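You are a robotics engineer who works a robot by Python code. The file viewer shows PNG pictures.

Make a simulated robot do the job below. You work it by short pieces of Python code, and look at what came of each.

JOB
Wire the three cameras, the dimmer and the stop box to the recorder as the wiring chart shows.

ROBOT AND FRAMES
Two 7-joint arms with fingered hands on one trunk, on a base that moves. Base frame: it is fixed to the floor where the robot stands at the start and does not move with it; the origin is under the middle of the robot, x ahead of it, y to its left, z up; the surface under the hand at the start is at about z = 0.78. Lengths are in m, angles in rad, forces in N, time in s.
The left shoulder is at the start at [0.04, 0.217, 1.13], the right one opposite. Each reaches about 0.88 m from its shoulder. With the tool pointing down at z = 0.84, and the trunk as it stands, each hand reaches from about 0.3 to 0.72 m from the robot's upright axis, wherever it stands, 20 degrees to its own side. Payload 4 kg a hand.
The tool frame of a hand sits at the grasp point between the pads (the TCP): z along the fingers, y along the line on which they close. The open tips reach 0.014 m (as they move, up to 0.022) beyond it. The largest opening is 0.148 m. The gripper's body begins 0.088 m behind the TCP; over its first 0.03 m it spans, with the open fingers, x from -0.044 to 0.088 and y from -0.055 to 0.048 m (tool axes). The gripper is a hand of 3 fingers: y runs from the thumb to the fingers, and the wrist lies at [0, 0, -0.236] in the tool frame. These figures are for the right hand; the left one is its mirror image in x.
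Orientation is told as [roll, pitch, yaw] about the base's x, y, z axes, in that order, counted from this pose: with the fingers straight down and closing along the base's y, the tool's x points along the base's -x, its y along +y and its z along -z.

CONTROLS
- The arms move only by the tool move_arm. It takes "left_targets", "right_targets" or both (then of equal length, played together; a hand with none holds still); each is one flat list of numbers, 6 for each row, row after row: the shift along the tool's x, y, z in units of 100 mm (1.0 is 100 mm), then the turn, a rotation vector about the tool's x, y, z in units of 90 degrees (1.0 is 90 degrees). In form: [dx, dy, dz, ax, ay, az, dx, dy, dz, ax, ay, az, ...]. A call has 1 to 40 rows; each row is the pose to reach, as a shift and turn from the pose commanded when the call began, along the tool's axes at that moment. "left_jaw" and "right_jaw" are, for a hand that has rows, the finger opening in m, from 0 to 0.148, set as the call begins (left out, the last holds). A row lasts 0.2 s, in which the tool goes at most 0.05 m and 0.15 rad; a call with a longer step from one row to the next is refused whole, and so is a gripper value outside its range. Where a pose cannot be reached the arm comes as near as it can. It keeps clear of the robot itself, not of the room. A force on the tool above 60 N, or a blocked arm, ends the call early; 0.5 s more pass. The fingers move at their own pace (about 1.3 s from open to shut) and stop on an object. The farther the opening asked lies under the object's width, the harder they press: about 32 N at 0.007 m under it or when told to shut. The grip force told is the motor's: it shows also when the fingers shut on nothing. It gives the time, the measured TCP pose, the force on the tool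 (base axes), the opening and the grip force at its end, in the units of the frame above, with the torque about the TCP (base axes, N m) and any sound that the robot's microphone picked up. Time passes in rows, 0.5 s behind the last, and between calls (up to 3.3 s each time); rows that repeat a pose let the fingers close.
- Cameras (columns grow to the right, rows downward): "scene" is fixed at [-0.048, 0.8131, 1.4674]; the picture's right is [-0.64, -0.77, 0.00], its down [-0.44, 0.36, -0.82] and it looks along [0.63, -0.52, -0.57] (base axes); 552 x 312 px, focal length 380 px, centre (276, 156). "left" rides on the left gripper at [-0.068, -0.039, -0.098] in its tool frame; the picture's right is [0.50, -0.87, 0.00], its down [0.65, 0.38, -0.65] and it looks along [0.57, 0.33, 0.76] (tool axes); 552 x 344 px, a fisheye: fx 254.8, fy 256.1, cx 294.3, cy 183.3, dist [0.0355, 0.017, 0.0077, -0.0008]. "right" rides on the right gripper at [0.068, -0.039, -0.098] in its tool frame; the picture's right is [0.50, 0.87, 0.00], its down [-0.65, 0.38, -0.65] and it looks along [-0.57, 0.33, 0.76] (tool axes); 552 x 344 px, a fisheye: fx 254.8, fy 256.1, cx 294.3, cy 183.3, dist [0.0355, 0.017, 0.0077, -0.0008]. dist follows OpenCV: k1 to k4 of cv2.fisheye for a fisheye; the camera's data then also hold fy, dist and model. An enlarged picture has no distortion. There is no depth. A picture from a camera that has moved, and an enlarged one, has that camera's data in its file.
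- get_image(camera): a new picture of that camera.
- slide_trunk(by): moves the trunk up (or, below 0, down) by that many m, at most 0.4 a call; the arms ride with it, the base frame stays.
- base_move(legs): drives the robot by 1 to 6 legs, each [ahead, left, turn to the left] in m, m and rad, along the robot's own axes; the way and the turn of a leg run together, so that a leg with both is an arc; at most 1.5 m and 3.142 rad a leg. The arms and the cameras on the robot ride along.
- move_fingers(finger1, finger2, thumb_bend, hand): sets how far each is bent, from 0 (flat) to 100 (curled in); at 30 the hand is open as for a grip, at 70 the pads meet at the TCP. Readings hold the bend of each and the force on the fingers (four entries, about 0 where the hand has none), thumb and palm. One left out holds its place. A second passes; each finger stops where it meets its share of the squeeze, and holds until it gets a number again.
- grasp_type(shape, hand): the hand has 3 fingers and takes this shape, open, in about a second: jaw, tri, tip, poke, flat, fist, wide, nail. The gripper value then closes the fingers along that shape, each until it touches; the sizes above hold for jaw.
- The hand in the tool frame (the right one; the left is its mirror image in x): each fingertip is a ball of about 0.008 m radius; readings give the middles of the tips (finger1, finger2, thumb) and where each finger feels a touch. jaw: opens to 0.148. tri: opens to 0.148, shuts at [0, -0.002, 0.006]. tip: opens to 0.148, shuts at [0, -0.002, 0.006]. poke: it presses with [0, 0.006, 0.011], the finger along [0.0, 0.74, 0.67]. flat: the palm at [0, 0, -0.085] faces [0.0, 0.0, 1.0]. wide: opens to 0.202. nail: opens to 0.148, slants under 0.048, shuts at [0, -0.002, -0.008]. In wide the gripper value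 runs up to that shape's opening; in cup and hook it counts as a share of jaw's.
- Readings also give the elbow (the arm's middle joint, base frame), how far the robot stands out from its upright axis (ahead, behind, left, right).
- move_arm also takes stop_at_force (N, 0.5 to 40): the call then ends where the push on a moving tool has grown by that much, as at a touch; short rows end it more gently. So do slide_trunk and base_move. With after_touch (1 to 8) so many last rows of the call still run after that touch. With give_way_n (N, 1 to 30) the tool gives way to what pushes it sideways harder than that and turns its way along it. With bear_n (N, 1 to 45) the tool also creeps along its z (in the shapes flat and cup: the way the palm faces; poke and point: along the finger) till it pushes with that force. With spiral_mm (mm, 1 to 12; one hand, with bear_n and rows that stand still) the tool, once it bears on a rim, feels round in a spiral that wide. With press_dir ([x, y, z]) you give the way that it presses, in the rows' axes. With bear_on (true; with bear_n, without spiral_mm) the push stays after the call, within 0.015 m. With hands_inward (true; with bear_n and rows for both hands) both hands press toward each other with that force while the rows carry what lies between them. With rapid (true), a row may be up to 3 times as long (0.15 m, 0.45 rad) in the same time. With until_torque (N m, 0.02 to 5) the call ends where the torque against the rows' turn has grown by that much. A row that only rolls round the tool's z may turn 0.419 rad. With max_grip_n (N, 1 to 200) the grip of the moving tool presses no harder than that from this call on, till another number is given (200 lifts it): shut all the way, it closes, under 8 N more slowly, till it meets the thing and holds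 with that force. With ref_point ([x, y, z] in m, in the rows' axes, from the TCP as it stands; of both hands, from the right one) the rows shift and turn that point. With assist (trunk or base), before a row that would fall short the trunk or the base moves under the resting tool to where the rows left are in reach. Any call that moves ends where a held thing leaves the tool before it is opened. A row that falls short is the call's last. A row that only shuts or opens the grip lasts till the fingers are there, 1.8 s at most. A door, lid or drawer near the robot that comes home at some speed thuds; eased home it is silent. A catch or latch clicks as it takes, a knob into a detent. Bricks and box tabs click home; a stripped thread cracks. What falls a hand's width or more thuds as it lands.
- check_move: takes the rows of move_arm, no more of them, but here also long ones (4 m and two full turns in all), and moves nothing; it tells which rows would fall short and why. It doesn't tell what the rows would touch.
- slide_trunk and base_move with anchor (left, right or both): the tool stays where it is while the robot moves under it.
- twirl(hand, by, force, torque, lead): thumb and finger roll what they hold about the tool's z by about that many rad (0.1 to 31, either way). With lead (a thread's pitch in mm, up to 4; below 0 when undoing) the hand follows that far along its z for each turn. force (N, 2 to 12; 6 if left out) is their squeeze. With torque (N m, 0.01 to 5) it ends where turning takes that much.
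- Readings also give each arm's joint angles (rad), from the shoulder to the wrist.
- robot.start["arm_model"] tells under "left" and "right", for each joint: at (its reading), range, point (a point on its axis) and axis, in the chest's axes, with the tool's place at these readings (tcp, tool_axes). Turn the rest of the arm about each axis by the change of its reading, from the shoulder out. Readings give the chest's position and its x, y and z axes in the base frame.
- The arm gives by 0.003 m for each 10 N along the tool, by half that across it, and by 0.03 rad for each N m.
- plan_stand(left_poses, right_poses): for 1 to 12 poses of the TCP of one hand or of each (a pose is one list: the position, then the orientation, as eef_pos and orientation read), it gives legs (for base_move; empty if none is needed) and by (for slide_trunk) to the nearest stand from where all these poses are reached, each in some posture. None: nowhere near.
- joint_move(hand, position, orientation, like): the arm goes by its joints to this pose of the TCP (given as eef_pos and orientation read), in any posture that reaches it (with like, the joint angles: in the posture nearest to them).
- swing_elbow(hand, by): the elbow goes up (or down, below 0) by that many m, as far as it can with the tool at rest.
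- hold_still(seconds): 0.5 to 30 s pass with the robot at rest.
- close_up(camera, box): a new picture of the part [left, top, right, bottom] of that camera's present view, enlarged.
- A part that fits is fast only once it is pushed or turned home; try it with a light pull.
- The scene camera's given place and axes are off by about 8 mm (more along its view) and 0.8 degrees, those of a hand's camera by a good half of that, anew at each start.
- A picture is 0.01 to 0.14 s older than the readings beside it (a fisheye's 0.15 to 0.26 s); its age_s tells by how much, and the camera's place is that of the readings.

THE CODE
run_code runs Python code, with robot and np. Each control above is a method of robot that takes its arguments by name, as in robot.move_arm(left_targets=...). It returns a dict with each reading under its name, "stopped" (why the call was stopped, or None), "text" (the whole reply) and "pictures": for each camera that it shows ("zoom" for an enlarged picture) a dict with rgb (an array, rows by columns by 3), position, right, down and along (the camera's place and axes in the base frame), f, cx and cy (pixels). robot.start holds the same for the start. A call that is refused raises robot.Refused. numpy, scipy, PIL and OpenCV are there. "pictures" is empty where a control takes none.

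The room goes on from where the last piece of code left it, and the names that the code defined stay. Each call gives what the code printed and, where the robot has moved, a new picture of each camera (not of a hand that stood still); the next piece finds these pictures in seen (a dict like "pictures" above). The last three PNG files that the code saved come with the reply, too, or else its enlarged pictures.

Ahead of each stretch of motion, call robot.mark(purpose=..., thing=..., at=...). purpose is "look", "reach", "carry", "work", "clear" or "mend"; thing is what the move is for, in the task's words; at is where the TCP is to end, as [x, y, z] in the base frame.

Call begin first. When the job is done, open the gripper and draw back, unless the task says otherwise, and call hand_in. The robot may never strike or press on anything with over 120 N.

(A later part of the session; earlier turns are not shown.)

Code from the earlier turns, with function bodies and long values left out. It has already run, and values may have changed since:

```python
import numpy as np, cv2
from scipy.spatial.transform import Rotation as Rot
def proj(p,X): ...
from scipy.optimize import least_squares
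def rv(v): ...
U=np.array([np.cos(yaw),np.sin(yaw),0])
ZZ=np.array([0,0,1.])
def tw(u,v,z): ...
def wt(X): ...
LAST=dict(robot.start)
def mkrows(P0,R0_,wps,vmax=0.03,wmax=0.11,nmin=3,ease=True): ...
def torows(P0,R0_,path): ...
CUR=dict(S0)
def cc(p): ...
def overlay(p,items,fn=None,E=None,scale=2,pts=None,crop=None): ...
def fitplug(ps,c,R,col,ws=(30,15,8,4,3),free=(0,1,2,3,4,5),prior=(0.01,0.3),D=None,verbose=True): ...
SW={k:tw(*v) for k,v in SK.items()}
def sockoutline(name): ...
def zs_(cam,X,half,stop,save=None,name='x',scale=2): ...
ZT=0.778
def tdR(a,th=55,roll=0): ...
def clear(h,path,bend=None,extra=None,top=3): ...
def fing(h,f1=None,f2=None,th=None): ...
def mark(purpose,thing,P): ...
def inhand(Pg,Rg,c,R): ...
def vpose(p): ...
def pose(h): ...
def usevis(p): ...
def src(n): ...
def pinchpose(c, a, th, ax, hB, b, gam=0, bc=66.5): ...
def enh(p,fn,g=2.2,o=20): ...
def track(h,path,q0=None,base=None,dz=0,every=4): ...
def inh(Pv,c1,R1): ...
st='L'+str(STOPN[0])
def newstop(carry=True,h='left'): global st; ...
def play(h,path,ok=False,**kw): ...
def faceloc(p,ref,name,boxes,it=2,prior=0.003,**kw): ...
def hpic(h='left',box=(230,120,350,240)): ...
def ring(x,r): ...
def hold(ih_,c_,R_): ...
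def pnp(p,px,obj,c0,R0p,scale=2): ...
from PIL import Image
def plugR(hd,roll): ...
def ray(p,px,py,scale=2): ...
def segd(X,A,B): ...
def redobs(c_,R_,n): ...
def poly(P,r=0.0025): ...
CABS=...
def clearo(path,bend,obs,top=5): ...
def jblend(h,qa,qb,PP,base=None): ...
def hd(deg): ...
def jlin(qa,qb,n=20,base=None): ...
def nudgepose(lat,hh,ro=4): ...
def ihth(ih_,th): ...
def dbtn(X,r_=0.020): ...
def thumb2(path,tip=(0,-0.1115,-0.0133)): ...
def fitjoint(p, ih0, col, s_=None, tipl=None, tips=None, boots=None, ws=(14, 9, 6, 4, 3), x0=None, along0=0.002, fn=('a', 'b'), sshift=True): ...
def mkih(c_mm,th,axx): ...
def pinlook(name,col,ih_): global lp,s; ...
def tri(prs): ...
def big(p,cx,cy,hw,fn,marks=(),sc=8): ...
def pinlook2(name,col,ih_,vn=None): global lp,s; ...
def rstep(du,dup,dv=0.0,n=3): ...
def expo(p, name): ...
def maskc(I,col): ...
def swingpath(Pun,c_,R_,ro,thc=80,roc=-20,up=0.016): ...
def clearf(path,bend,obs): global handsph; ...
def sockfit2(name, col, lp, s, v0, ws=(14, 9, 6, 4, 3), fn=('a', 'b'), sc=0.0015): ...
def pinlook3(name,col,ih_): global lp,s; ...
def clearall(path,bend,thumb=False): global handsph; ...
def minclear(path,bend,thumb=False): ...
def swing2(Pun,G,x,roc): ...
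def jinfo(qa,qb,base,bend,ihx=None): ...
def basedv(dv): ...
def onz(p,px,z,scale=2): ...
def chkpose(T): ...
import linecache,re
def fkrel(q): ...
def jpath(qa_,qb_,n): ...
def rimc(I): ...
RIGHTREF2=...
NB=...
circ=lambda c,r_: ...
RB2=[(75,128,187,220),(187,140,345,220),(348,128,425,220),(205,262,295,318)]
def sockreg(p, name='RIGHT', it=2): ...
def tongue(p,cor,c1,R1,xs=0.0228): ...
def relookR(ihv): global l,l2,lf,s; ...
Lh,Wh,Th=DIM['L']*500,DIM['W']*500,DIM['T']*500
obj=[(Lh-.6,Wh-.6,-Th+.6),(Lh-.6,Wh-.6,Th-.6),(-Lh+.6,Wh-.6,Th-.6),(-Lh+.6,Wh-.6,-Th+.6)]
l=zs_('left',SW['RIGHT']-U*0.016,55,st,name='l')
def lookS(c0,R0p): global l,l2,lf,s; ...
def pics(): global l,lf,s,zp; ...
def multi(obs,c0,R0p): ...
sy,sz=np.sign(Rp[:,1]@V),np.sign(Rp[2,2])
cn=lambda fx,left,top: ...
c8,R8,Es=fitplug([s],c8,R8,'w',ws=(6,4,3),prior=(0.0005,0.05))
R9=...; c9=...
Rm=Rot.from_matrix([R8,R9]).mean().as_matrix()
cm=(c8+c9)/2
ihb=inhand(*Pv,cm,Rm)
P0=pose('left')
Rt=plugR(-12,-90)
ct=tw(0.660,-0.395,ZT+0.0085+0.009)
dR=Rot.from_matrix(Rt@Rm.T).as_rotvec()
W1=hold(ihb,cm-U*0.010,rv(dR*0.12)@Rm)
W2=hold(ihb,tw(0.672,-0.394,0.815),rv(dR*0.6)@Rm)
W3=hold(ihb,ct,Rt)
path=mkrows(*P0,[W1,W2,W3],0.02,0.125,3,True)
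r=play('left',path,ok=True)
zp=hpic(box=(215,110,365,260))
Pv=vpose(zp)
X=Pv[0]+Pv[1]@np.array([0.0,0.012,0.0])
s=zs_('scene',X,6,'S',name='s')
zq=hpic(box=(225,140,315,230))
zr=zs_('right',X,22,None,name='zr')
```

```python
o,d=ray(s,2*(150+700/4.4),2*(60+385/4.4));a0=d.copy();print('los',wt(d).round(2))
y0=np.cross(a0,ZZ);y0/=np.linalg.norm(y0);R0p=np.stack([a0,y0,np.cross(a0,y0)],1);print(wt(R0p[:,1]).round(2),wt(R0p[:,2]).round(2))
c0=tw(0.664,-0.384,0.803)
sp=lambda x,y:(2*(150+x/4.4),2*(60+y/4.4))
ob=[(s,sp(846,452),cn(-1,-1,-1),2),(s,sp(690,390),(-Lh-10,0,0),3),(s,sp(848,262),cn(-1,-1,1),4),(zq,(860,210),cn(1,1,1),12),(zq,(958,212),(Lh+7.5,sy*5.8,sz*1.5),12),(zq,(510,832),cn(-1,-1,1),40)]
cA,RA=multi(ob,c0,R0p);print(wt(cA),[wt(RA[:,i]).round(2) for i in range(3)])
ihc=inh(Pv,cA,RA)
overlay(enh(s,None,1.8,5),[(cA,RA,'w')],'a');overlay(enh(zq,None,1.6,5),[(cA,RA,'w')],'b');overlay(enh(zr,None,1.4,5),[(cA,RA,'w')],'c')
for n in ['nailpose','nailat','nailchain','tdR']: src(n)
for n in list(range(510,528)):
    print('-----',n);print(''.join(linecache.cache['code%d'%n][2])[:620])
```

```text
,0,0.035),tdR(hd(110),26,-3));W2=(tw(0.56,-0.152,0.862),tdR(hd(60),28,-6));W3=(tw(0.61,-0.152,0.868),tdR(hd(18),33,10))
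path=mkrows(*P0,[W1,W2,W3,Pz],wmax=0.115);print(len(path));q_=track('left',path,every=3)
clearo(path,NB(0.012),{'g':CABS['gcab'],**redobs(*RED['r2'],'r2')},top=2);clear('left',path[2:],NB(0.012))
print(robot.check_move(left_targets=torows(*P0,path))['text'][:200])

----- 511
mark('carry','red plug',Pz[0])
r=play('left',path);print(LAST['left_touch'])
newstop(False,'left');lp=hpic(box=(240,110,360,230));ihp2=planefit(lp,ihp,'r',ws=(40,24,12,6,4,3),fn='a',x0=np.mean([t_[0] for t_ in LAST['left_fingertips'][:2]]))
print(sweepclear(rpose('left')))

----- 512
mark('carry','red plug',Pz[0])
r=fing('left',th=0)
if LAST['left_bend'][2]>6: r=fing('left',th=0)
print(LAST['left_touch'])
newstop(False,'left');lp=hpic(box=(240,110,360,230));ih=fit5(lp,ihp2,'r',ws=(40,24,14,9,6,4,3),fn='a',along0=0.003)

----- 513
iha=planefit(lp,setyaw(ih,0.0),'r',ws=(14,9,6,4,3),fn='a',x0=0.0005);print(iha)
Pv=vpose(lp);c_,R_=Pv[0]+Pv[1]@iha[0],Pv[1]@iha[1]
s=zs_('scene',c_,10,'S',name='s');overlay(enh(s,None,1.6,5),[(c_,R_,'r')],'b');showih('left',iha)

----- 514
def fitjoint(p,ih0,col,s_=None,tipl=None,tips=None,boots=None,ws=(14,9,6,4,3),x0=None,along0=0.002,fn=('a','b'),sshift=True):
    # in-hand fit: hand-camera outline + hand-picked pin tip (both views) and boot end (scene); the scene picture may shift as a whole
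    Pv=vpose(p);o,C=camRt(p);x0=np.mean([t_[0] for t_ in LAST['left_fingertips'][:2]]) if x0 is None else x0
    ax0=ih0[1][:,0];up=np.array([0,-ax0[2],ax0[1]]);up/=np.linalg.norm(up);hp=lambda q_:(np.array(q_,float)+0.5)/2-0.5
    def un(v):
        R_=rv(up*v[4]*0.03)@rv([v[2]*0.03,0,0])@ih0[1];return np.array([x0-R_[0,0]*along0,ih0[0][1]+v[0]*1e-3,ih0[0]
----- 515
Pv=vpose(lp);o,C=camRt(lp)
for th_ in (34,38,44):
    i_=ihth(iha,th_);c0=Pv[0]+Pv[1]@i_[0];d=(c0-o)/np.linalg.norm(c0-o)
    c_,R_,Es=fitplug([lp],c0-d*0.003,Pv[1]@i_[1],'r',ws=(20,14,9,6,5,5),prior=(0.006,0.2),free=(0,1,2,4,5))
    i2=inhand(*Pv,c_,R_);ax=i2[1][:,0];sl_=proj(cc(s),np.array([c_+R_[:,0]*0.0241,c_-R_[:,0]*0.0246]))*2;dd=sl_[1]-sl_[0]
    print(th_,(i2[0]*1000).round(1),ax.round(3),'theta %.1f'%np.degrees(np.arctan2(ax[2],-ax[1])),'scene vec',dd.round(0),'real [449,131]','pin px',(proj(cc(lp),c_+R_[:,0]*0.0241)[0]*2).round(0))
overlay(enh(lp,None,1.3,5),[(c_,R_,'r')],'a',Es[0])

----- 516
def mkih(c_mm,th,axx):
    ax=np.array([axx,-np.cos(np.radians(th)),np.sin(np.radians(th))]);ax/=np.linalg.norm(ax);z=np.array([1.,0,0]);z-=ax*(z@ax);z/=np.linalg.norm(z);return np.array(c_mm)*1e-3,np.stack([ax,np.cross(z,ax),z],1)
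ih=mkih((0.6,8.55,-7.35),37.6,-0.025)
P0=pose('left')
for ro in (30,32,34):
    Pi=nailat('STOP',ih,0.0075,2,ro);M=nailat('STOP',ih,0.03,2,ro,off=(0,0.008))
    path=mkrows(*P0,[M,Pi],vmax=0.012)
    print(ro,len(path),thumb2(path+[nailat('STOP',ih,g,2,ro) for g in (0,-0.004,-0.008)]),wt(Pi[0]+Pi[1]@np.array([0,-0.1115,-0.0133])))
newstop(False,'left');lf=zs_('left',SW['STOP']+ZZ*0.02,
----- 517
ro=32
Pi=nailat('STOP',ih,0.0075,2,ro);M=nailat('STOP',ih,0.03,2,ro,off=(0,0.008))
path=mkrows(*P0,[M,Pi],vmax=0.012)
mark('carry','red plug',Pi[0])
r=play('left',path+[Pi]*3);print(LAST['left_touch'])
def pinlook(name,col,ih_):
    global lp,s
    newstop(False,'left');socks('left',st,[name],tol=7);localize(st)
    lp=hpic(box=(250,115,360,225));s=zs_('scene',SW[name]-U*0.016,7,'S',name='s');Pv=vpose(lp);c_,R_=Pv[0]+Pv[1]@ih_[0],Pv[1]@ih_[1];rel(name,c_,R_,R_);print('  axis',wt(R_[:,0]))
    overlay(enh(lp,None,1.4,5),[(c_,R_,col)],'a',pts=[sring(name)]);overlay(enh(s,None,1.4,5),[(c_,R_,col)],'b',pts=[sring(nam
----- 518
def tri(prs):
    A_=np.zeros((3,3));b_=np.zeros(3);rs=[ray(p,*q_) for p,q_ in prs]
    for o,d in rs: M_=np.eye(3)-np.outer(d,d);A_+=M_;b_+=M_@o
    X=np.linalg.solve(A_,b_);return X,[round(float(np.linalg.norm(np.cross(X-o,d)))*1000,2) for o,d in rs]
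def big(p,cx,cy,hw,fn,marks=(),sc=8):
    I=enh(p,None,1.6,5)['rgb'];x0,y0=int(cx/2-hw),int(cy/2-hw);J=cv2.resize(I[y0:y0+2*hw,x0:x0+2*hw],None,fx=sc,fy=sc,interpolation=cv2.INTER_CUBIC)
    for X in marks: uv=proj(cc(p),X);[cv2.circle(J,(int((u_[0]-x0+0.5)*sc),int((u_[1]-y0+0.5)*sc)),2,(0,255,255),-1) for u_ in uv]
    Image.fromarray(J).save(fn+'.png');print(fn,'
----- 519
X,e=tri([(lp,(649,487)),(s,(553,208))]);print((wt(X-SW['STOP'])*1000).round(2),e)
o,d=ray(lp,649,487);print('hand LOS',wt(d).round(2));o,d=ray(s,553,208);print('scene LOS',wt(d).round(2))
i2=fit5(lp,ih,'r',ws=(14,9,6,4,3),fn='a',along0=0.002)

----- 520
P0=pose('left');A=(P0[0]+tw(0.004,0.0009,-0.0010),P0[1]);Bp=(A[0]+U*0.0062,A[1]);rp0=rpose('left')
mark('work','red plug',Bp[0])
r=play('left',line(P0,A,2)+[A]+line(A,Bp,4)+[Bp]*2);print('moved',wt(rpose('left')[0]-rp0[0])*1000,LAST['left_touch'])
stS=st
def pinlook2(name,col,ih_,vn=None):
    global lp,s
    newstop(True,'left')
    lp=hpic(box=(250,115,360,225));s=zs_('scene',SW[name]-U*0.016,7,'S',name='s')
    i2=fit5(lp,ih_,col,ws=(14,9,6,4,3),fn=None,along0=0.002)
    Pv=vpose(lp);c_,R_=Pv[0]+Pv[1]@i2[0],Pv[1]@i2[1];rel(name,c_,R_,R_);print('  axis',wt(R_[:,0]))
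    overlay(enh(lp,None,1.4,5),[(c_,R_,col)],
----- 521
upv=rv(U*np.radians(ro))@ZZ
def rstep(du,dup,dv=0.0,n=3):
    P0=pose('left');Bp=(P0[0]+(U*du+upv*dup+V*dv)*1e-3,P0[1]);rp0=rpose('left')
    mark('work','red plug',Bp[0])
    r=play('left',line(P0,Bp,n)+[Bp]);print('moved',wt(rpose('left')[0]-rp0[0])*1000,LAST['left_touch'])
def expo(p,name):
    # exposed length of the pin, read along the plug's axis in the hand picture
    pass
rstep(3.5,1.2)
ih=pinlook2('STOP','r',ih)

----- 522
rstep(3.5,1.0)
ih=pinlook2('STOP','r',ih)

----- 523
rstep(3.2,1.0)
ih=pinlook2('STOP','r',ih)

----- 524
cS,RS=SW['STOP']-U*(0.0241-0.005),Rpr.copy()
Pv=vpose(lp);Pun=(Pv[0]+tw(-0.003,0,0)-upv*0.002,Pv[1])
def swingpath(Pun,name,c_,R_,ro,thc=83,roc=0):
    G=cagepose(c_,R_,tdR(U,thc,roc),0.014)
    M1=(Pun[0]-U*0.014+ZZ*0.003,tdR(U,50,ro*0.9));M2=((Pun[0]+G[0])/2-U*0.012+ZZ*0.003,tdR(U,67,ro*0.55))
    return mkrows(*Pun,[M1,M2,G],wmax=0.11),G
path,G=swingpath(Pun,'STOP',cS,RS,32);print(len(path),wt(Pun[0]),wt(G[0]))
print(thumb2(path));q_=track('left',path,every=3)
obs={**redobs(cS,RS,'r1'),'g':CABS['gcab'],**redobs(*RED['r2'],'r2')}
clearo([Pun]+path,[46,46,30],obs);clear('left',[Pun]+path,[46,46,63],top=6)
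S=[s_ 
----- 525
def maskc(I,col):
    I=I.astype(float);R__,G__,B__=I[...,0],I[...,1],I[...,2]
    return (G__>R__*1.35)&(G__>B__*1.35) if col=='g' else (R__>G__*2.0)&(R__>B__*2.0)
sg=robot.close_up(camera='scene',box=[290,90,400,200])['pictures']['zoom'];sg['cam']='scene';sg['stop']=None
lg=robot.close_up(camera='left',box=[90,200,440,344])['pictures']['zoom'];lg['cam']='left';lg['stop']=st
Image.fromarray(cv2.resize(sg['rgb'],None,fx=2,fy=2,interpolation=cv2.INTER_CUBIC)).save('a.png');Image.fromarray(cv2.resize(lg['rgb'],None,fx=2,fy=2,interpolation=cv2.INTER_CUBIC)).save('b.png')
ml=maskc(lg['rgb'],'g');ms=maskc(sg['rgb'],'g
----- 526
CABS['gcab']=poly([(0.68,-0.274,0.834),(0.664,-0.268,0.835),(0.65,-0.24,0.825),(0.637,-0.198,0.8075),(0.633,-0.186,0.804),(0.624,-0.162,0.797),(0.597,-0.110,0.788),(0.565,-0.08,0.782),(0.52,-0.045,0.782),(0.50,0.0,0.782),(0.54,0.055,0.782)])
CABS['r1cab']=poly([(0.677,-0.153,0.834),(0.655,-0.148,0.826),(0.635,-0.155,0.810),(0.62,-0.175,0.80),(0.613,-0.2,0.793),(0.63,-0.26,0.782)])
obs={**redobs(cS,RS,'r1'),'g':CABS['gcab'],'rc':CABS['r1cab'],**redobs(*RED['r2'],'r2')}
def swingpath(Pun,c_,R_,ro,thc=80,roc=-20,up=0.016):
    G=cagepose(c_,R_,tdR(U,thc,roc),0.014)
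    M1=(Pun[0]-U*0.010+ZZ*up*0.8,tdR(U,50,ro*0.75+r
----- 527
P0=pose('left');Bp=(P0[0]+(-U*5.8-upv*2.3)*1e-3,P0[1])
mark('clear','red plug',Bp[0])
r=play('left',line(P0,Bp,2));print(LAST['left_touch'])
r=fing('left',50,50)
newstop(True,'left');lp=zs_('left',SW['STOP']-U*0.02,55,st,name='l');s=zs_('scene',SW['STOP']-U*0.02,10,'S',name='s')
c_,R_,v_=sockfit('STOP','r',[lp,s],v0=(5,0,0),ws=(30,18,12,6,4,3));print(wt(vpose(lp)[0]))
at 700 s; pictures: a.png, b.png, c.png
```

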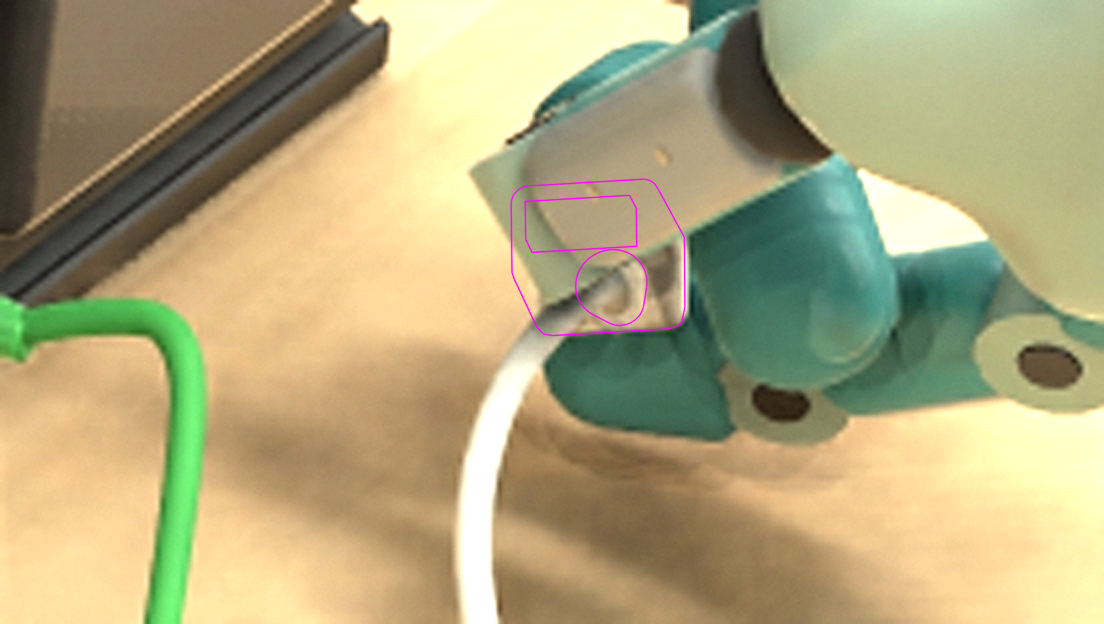

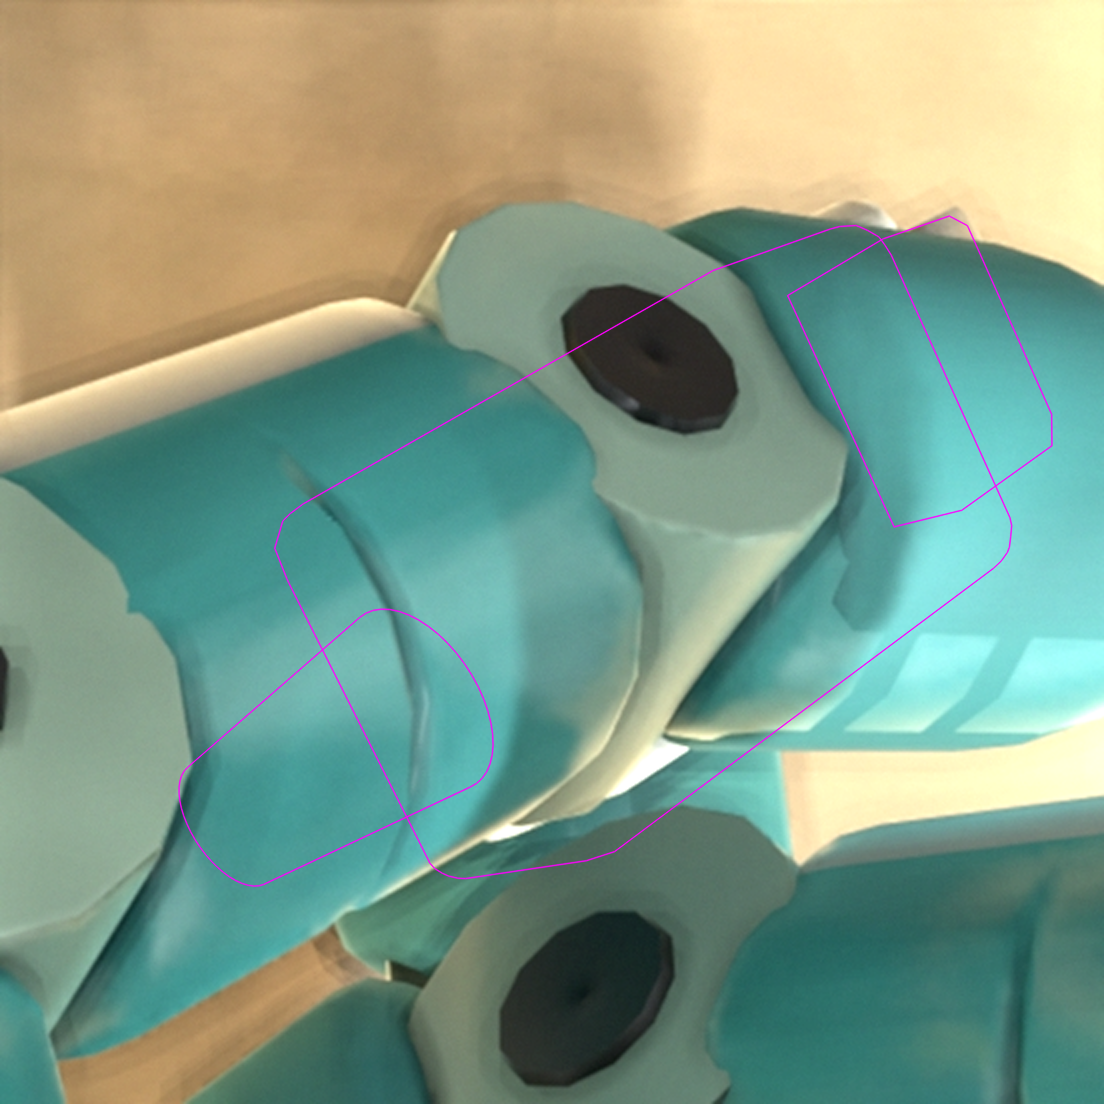

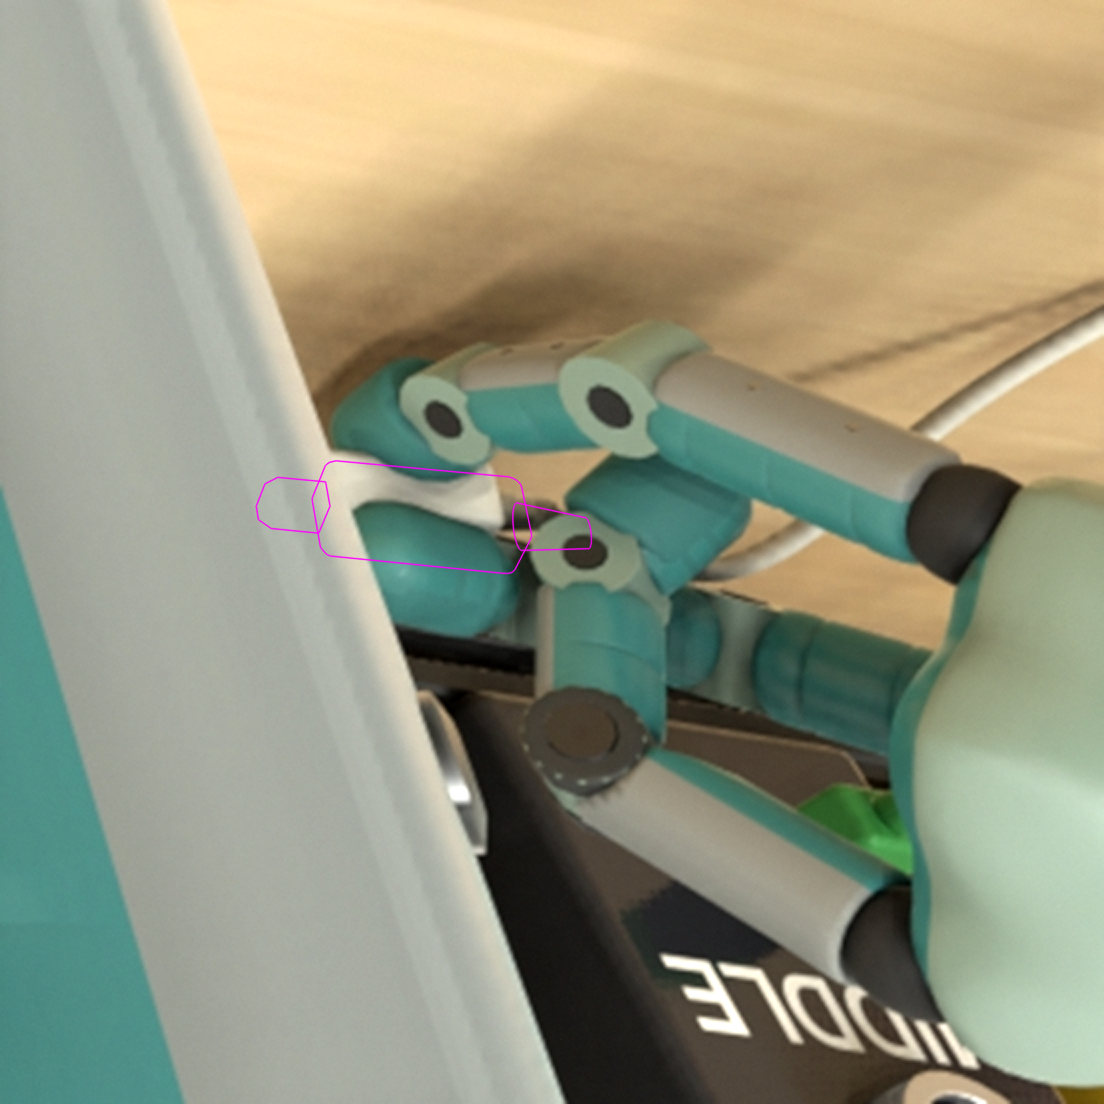

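```python
ob=[(s,sp(846,452),cn(-1,-1,-1),2),(s,sp(690,390),(-Lh-10,0,0),3),(s,sp(848,262),cn(-1,-1,1),4),(zq,(860,210),cn(1,1,1),8),(zq,(958,212),(Lh+7.5,sy*5.8,sz*1.5),8)]
def multi2(obs,lines,obs_r,c0,R0p):
    def f(v):
        R_=R0p@rv(v[3:6]);c_=c0+v[:3]*0.01;rs=[];pp=lambda p,ob_:(proj(cc(p),c_+R_@(np.array(ob_)*1e-3))[0]+0.5)*2-0.5
        for p,q,ob_,w in obs: rs+=list((pp(p,ob_)-np.array(q))/w)
        for p,q,A_,B_,w in lines:
            a_,b_=pp(p,A_),pp(p,B_);n_=np.array([a_[1]-b_[1],b_[0]-a_[0]]);rs.append((np.array(q)-a_)@n_/np.linalg.norm(n_)/w)
        for p,q,ob_,w in obs_r: rs+=list((pp(p,ob_)+v[6:]*10-np.array(q))/w)
        return np.r_[rs,v[3:6]*0.5,v[6:]*0.3]
    r_=least_squares(f,np.zeros(8));print('  res',r_.fun[:-5].round(1),r_.x[6:].round(1));return c0+r_.x[:3]*0.01,R0p@rv(r_.x[3:6])
lines=[(zq,(688,746),cn(-1,-1,-1),cn(1,-1,-1),8),(zq,(600,798),cn(-1,-1,-1),cn(1,-1,-1),8),(s,sp(610,467),cn(-1,-1,-1),cn(-1,1,-1),2)]
cA,RA=multi2(ob,lines,[(zr,(490,465),cn(-1,-1,-1),4),(zr,(500,526),cn(-1,-1,1),4),(zr,(556,518),(-Lh-10,0,0),5)],cA,RA)
print(wt(cA),[wt(RA[:,i]).round(2) for i in range(3)])
ihc=inh(Pv,cA,RA);print(ihc[1].T.round(2))
overlay(enh(s,None,1.8,5),[(cA,RA,'w')],'a');overlay(enh(zq,None,1.6,5),[(cA,RA,'w')],'b')
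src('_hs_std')
```

```text
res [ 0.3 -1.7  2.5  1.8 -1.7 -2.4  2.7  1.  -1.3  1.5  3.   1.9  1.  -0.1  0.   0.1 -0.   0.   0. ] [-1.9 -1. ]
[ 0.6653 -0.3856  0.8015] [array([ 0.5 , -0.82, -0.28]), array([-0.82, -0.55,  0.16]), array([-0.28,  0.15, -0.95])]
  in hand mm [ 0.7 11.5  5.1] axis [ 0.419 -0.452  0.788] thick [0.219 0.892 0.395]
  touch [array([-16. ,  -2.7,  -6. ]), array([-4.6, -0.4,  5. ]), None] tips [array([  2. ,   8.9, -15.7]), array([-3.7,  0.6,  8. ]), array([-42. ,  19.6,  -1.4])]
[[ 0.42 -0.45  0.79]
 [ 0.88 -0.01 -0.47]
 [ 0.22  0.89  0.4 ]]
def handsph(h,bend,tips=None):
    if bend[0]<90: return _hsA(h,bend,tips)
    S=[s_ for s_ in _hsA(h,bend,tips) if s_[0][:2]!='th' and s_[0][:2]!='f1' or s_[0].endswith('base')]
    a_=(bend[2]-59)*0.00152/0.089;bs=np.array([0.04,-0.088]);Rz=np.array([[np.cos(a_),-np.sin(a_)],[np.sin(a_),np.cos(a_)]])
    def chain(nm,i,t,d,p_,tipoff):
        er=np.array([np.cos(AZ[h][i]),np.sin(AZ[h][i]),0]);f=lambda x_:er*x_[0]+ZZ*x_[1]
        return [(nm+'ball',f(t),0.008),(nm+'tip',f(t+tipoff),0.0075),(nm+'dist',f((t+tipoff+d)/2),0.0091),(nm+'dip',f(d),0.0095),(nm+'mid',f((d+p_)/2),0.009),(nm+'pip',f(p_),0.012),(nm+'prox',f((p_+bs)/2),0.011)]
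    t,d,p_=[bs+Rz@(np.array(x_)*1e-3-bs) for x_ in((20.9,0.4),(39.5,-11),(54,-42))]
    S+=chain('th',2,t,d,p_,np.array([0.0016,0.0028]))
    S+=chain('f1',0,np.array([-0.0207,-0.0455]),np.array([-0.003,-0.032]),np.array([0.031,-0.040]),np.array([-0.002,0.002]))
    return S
at 700 s; pictures: a.png, b.png
```

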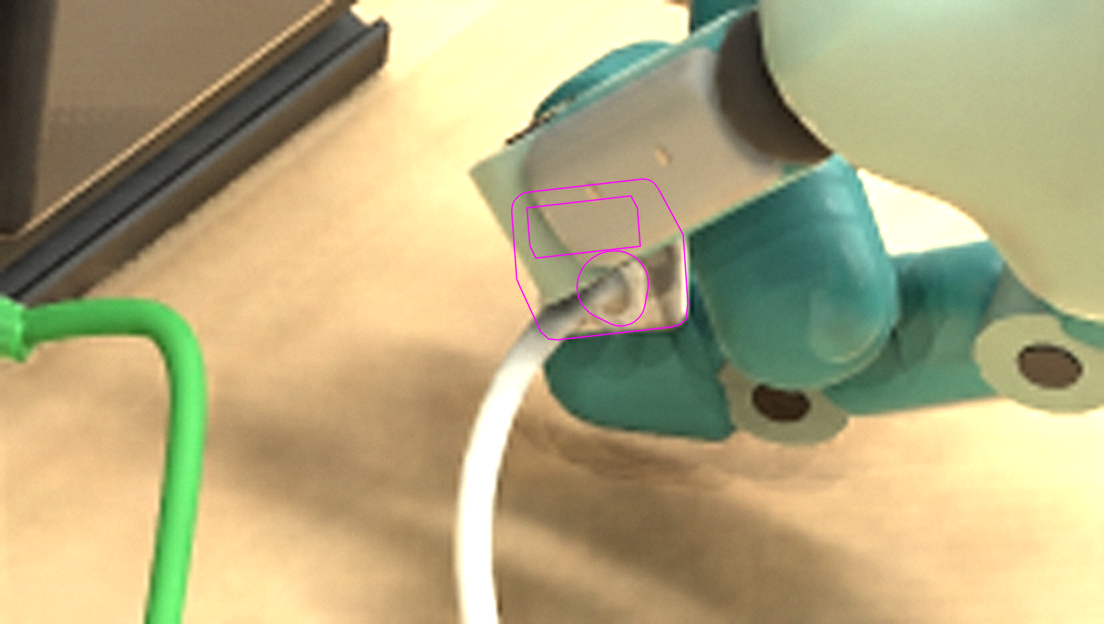

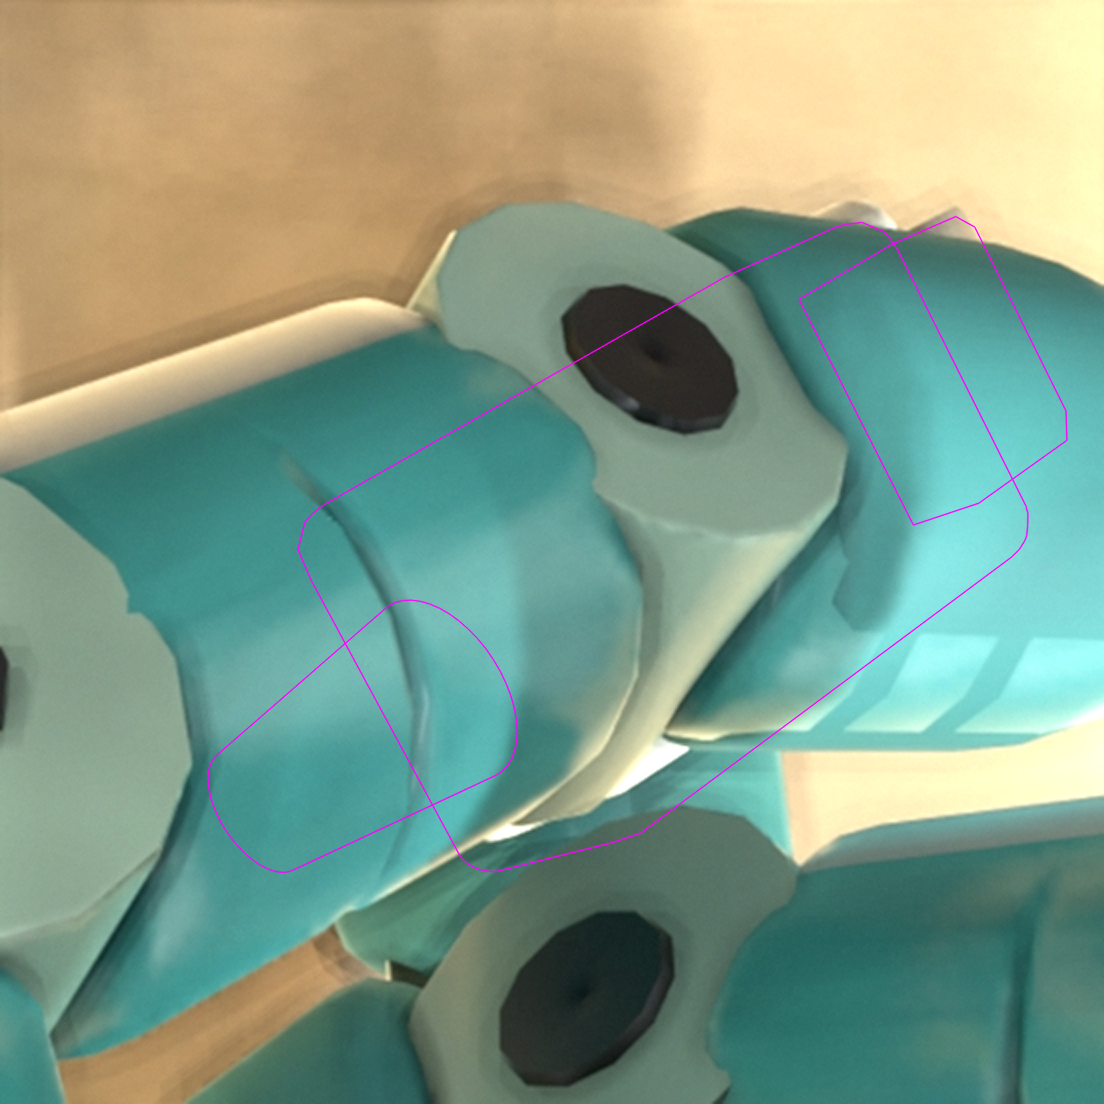

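```python
usevis(zq);P0=pose('left')
Rh=tdR(hd(-14),52);print([wt(Rh[:,i]).round(2) for i in range(3)],np.degrees(np.linalg.norm(Rot.from_matrix(Rh@P0[1].T).as_rotvec())))
T=(tw(0.638,-0.392,ZT+0.0305),Rh)
path=mkrows(*P0,[T],0.012,0.09,3,True)
f2=np.array(LAST['left_fingertips'][1]);print([round(float((P_+R_@f2)[2]-ZT-0.008)*1000,1) for P_,R_ in path])
track('left',path,every=30)
mark('mend','white plug',T[0])
r=play('left',path,ok=True)
r=fing('left',68,68);print(r.get('heard'),r.get('left_touch'))
newstop(False,'left')
zp=hpic(box=(215,110,365,260));Pv=vpose(zp)
Image.fromarray(cv2.resize(enh(zp,None,1.5,5)['rgb'],None,fx=2,fy=2,interpolation=cv2.INTER_CUBIC)).save('a.png')
s=zs_('scene',T[0]-ZZ*0.015,12,'S',name='s');s['stop']='SR';overlay(enh(s,None,1.5,5),[],'b')
```

```text
visual-read tcp mm [ 1.   1.  -1.6] [ 0.01  0.01 -0.05]
[array([-0.24, -0.97, -0.  ]), array([-0.6 ,  0.15, -0.79]), array([ 0.76, -0.19, -0.62])] 24.38799455318916
[8.2, 7.1, 5.9, 4.6, 3.8, 3.4]
    5 [ 0.45  0.68 -0.56  1.98  0.69 -1.45 -2.  ] elb [ 0.29 -0.14  0.88] m 0.54 dq 0.04
t 701.6 stopped None | uvz [ 0.6379 -0.3928  0.8098] F(uvz) [ 0.2  0.4 -0.2] T [-0.02  0.01  0.02] w 0.0317 gf 8.1
   q [0.463, 0.705, -0.565, 2.004, 0.707, -1.464, -1.977] elb [ 0.291 -0.136  0.88 ] bend [78.0, 69.0, 100.0] ff [8.1, 8.1, 0.1, 0.1, 0.0, 0.0] tips [[0.0059, -0.0035, -0.0038], [0.0004, 0.0201, 0.0048], [0.001, 0.0276, -0.0376]]
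   > left joints allow a turn about the tool's z of: [2.269, -2.269]
   err mm(uvz) [ 0.9  0.2 -0.7] deg [-0.26  0.15  0.21] rows 6
t 703.0 stopped None | uvz [ 0.6378 -0.394   0.8115] F(uvz) [-0.4 -1.4  3.4] T [-0.01  0.01 -0.01] w 0.0432 gf 3.6
   q [0.466, 0.703, -0.567, 2.005, 0.71, -1.471, -1.976] elb [ 0.291 -0.134  0.88 ] bend [57.0, 67.0, 100.0] ff [3.5, 4.7, 0.0, 0.1, 0.1, 0.0] tips [[-0.0229, 0.0178, 0.0126], [-0.0001, 0.0231, 0.0058], [0.0002, 0.0278, -0.0398]]
None [[-0.0189, 0.0214, 0.0149], [-0.005, 0.0247, 0.0111], None]
at 703 s; pictures: scene, left, a.png, b.png
```

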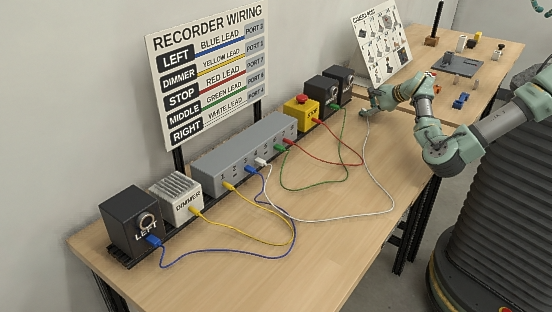

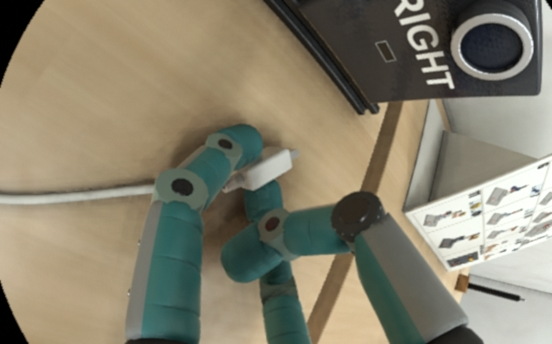

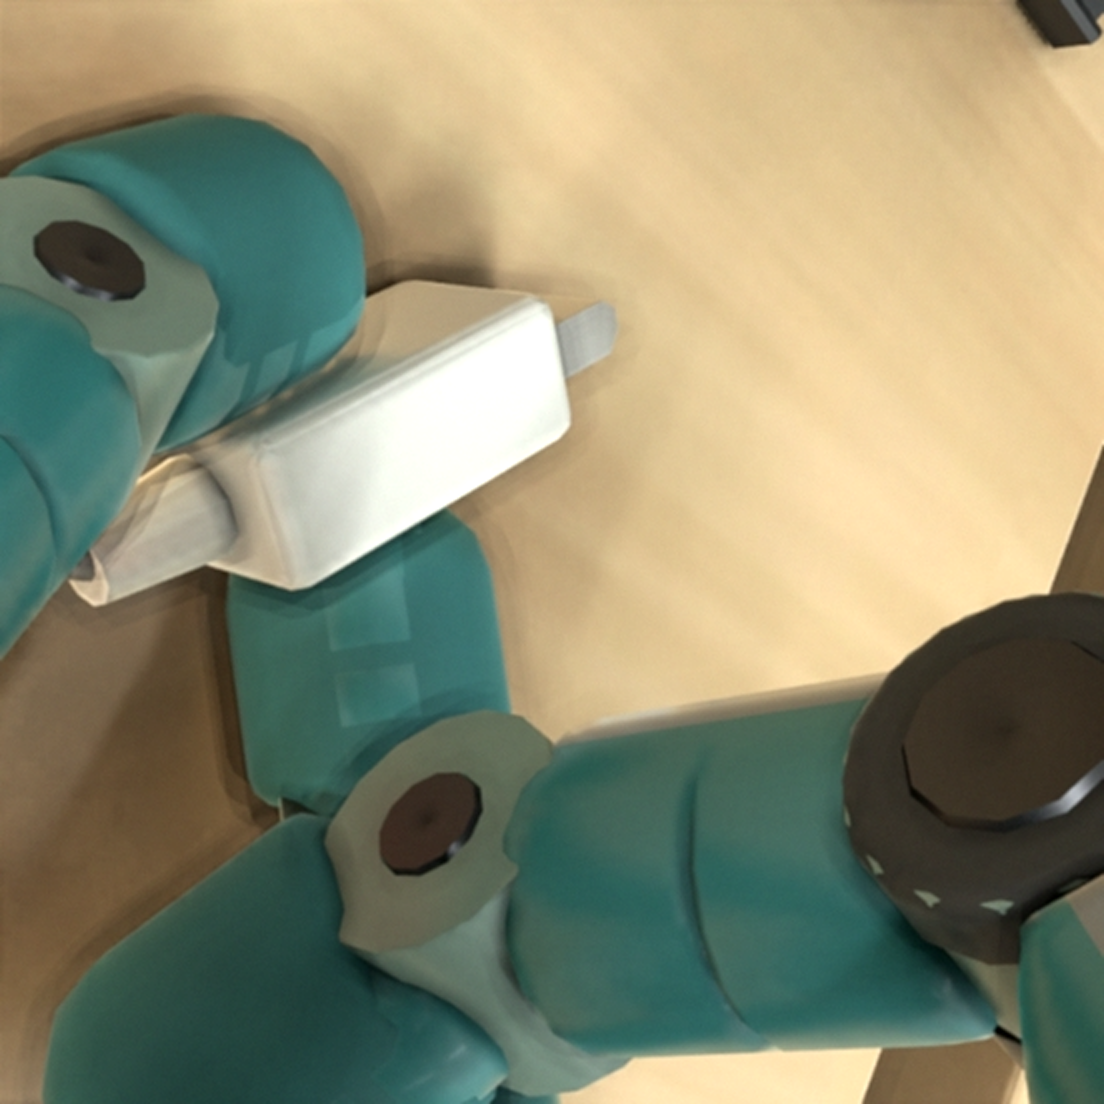

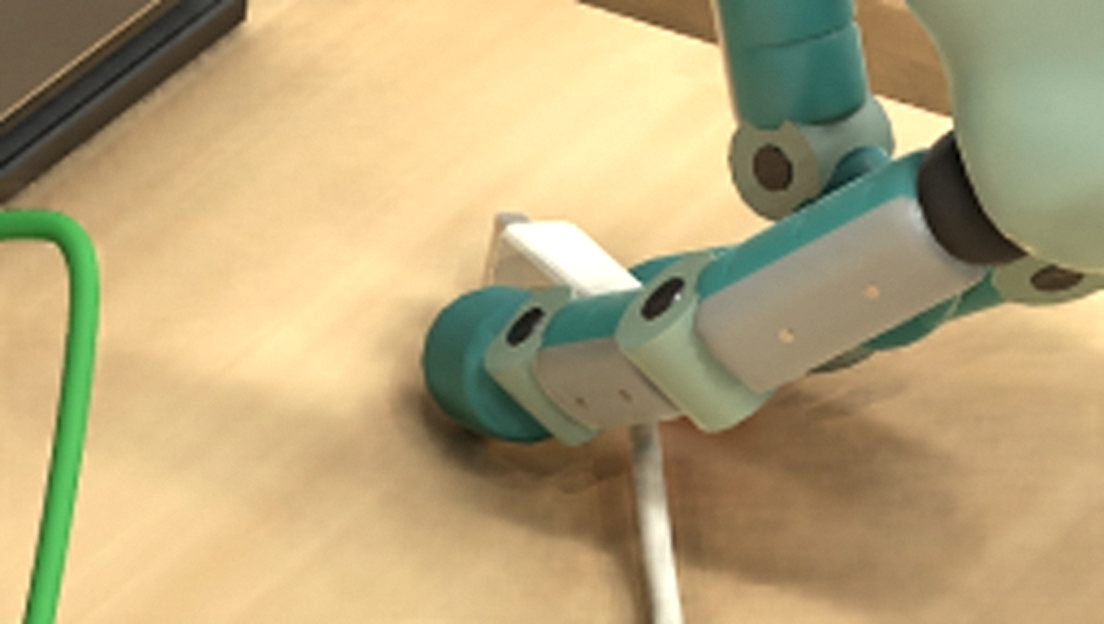

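```python
newstop(False,'left')
lf=zs_('left',SW['RIGHT']+ZZ*0.01,60,st,name='lf');overlay(enh(lf,None,1.6,5),[],'c',pts=[sockoutline('RIGHT')])
zp=hpic(box=(205,110,335,240));Pv=vpose(zp)
Image.fromarray(cv2.resize(enh(zp,None,1.3,5)['rgb'],None,fx=2,fy=2,interpolation=cv2.INTER_CUBIC)).save('a.png')
s=zs_('scene',T[0]-ZZ*0.015,12,'S',name='s');s['stop']='SR';overlay(enh(s,None,1.5,5),[],'b')
print(wt(Pv[0]))
```

```text
[ 0.6362 -0.3942  0.8099]
at 703 s; pictures: c.png, a.png, b.png
```

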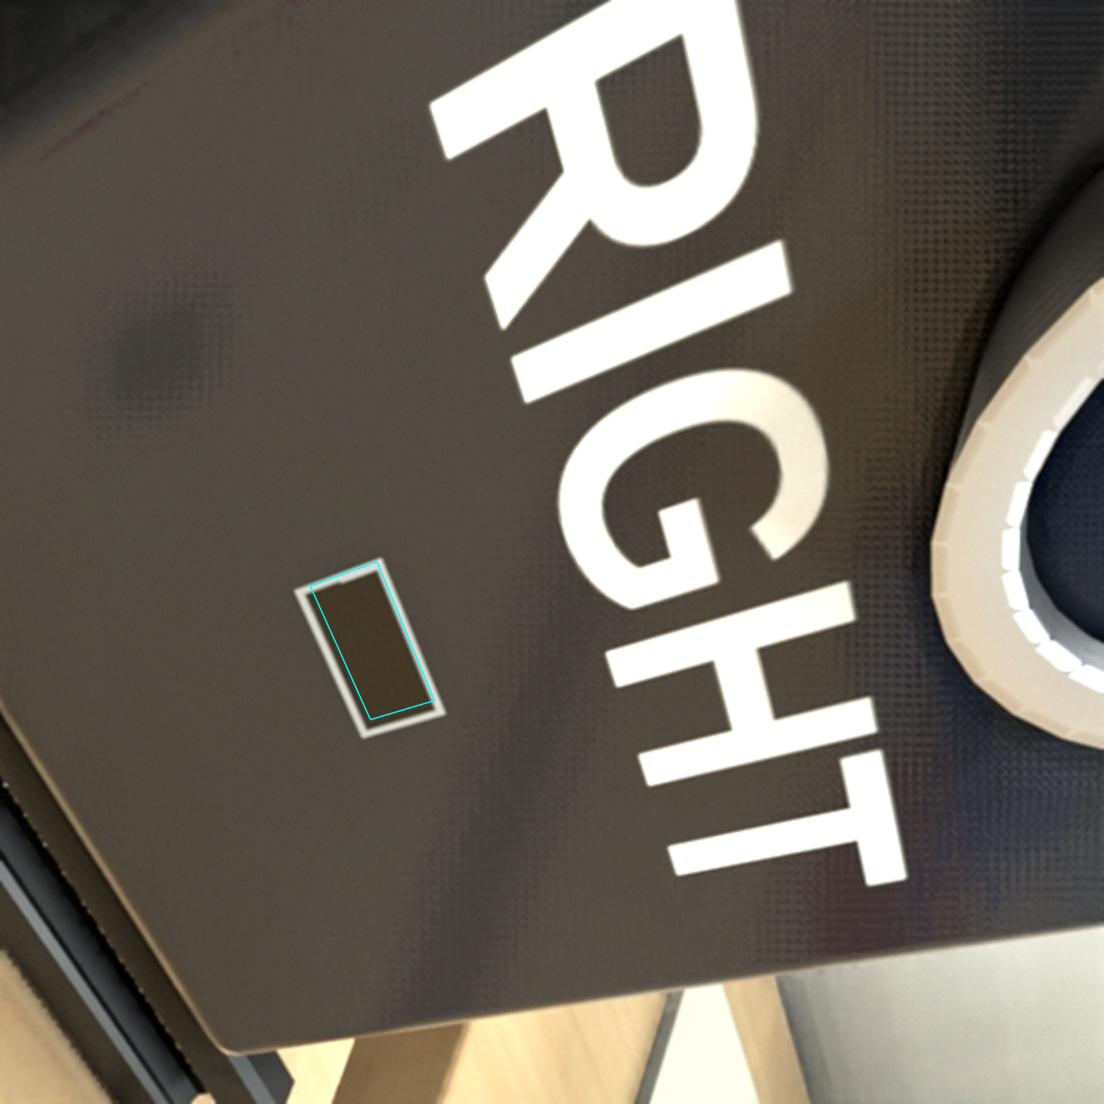

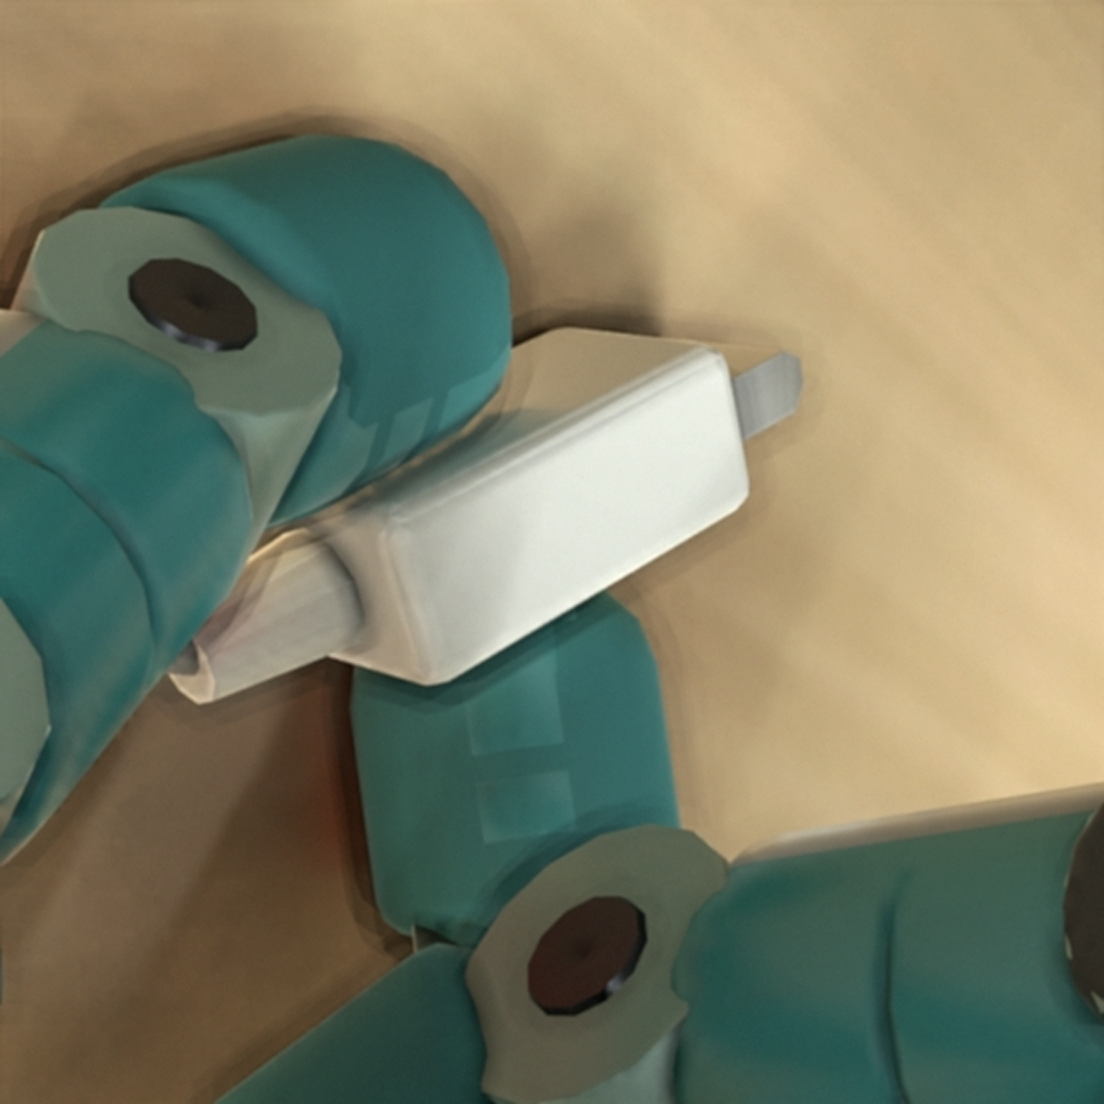

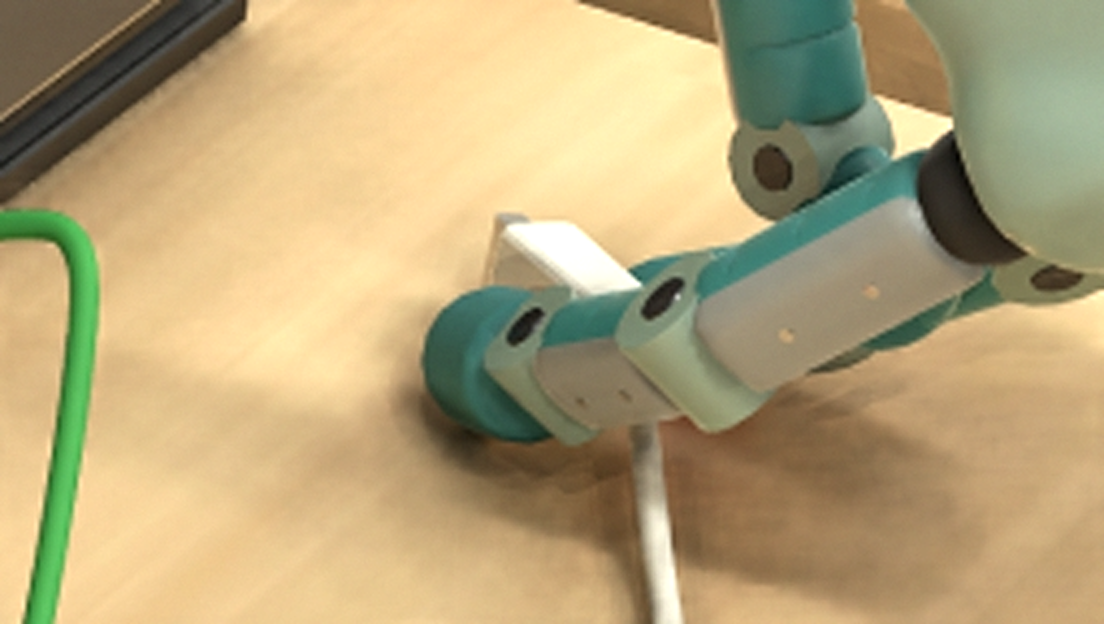

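```python
faceloc(lf,RIGHTREF2,'RIGHT',RB2);Pv=vpose(zp);print(wt(Pv[0]))
px=[(718,354),(745,497),(432,682),(400,520)]
c5,R5=pnp(zp,px,obj,tw(0.637,-0.385,0.788),plugR(-45,-90))
c5,R5,Es=fitplug([zp],c5,R5,'w',ws=(8,5,3));print(wt(c5),[wt(R5[:,i]).round(3) for i in range(3)])
overlay(enh(zp,None,1.3,5),[(c5,R5,'w')],'a',Es[0]);overlay(enh(s,None,1.5,5),[(c5,R5,'w')],'b')
ihd=inh(Pv,c5,R5)
print([round(float((Pv[0]+Pv[1]@np.array(t))[2]-ZT)*1000,1) for t in LAST['left_fingertips']])
```

```text
faceloc [0.51 0.32 0.14] res 0.2 [(0.93, 2.8, 1.7), (0.99, 3.3, 1.5), (1.0, 3.9, 1.6), (0.98, 3.5, 2.2)]
  faceloc [ 0.02 -0.02 -0.  ] res 0.2 [(0.93, -0.0, 0.1), (1.0, -0.2, -0.1), (1.0, -0.0, 0.1), (0.99, 0.1, 0.1)]
[ 0.6368 -0.3939  0.8101]
  pnp res 1.4
  fit n [111] med px 0.19 sd(mm,deg) [0.31 0.37 0.2  0.46 0.3  0.48]
[ 0.6382 -0.3854  0.7886] [array([ 0.792, -0.608, -0.048]), array([-0.043, -0.135,  0.99 ]), array([-0.608, -0.782, -0.134])]
  in hand mm [-8.6 17.3 12.8] axis [ 0.396 -0.528  0.751] thick [ 0.908  0.349 -0.234]
  touch [array([-4.6, -5.9, -8.5]), array([-3.7, -4.2,  6.2]), None] tips [array([ -6. ,  -2.2, -12.8]), array([-4.9,  1. , 11.3]), array([-41.5,  25.6,  23.9])]
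[10.0, 9.9, 34.3]
at 703 s; pictures: a.png, b.png
```

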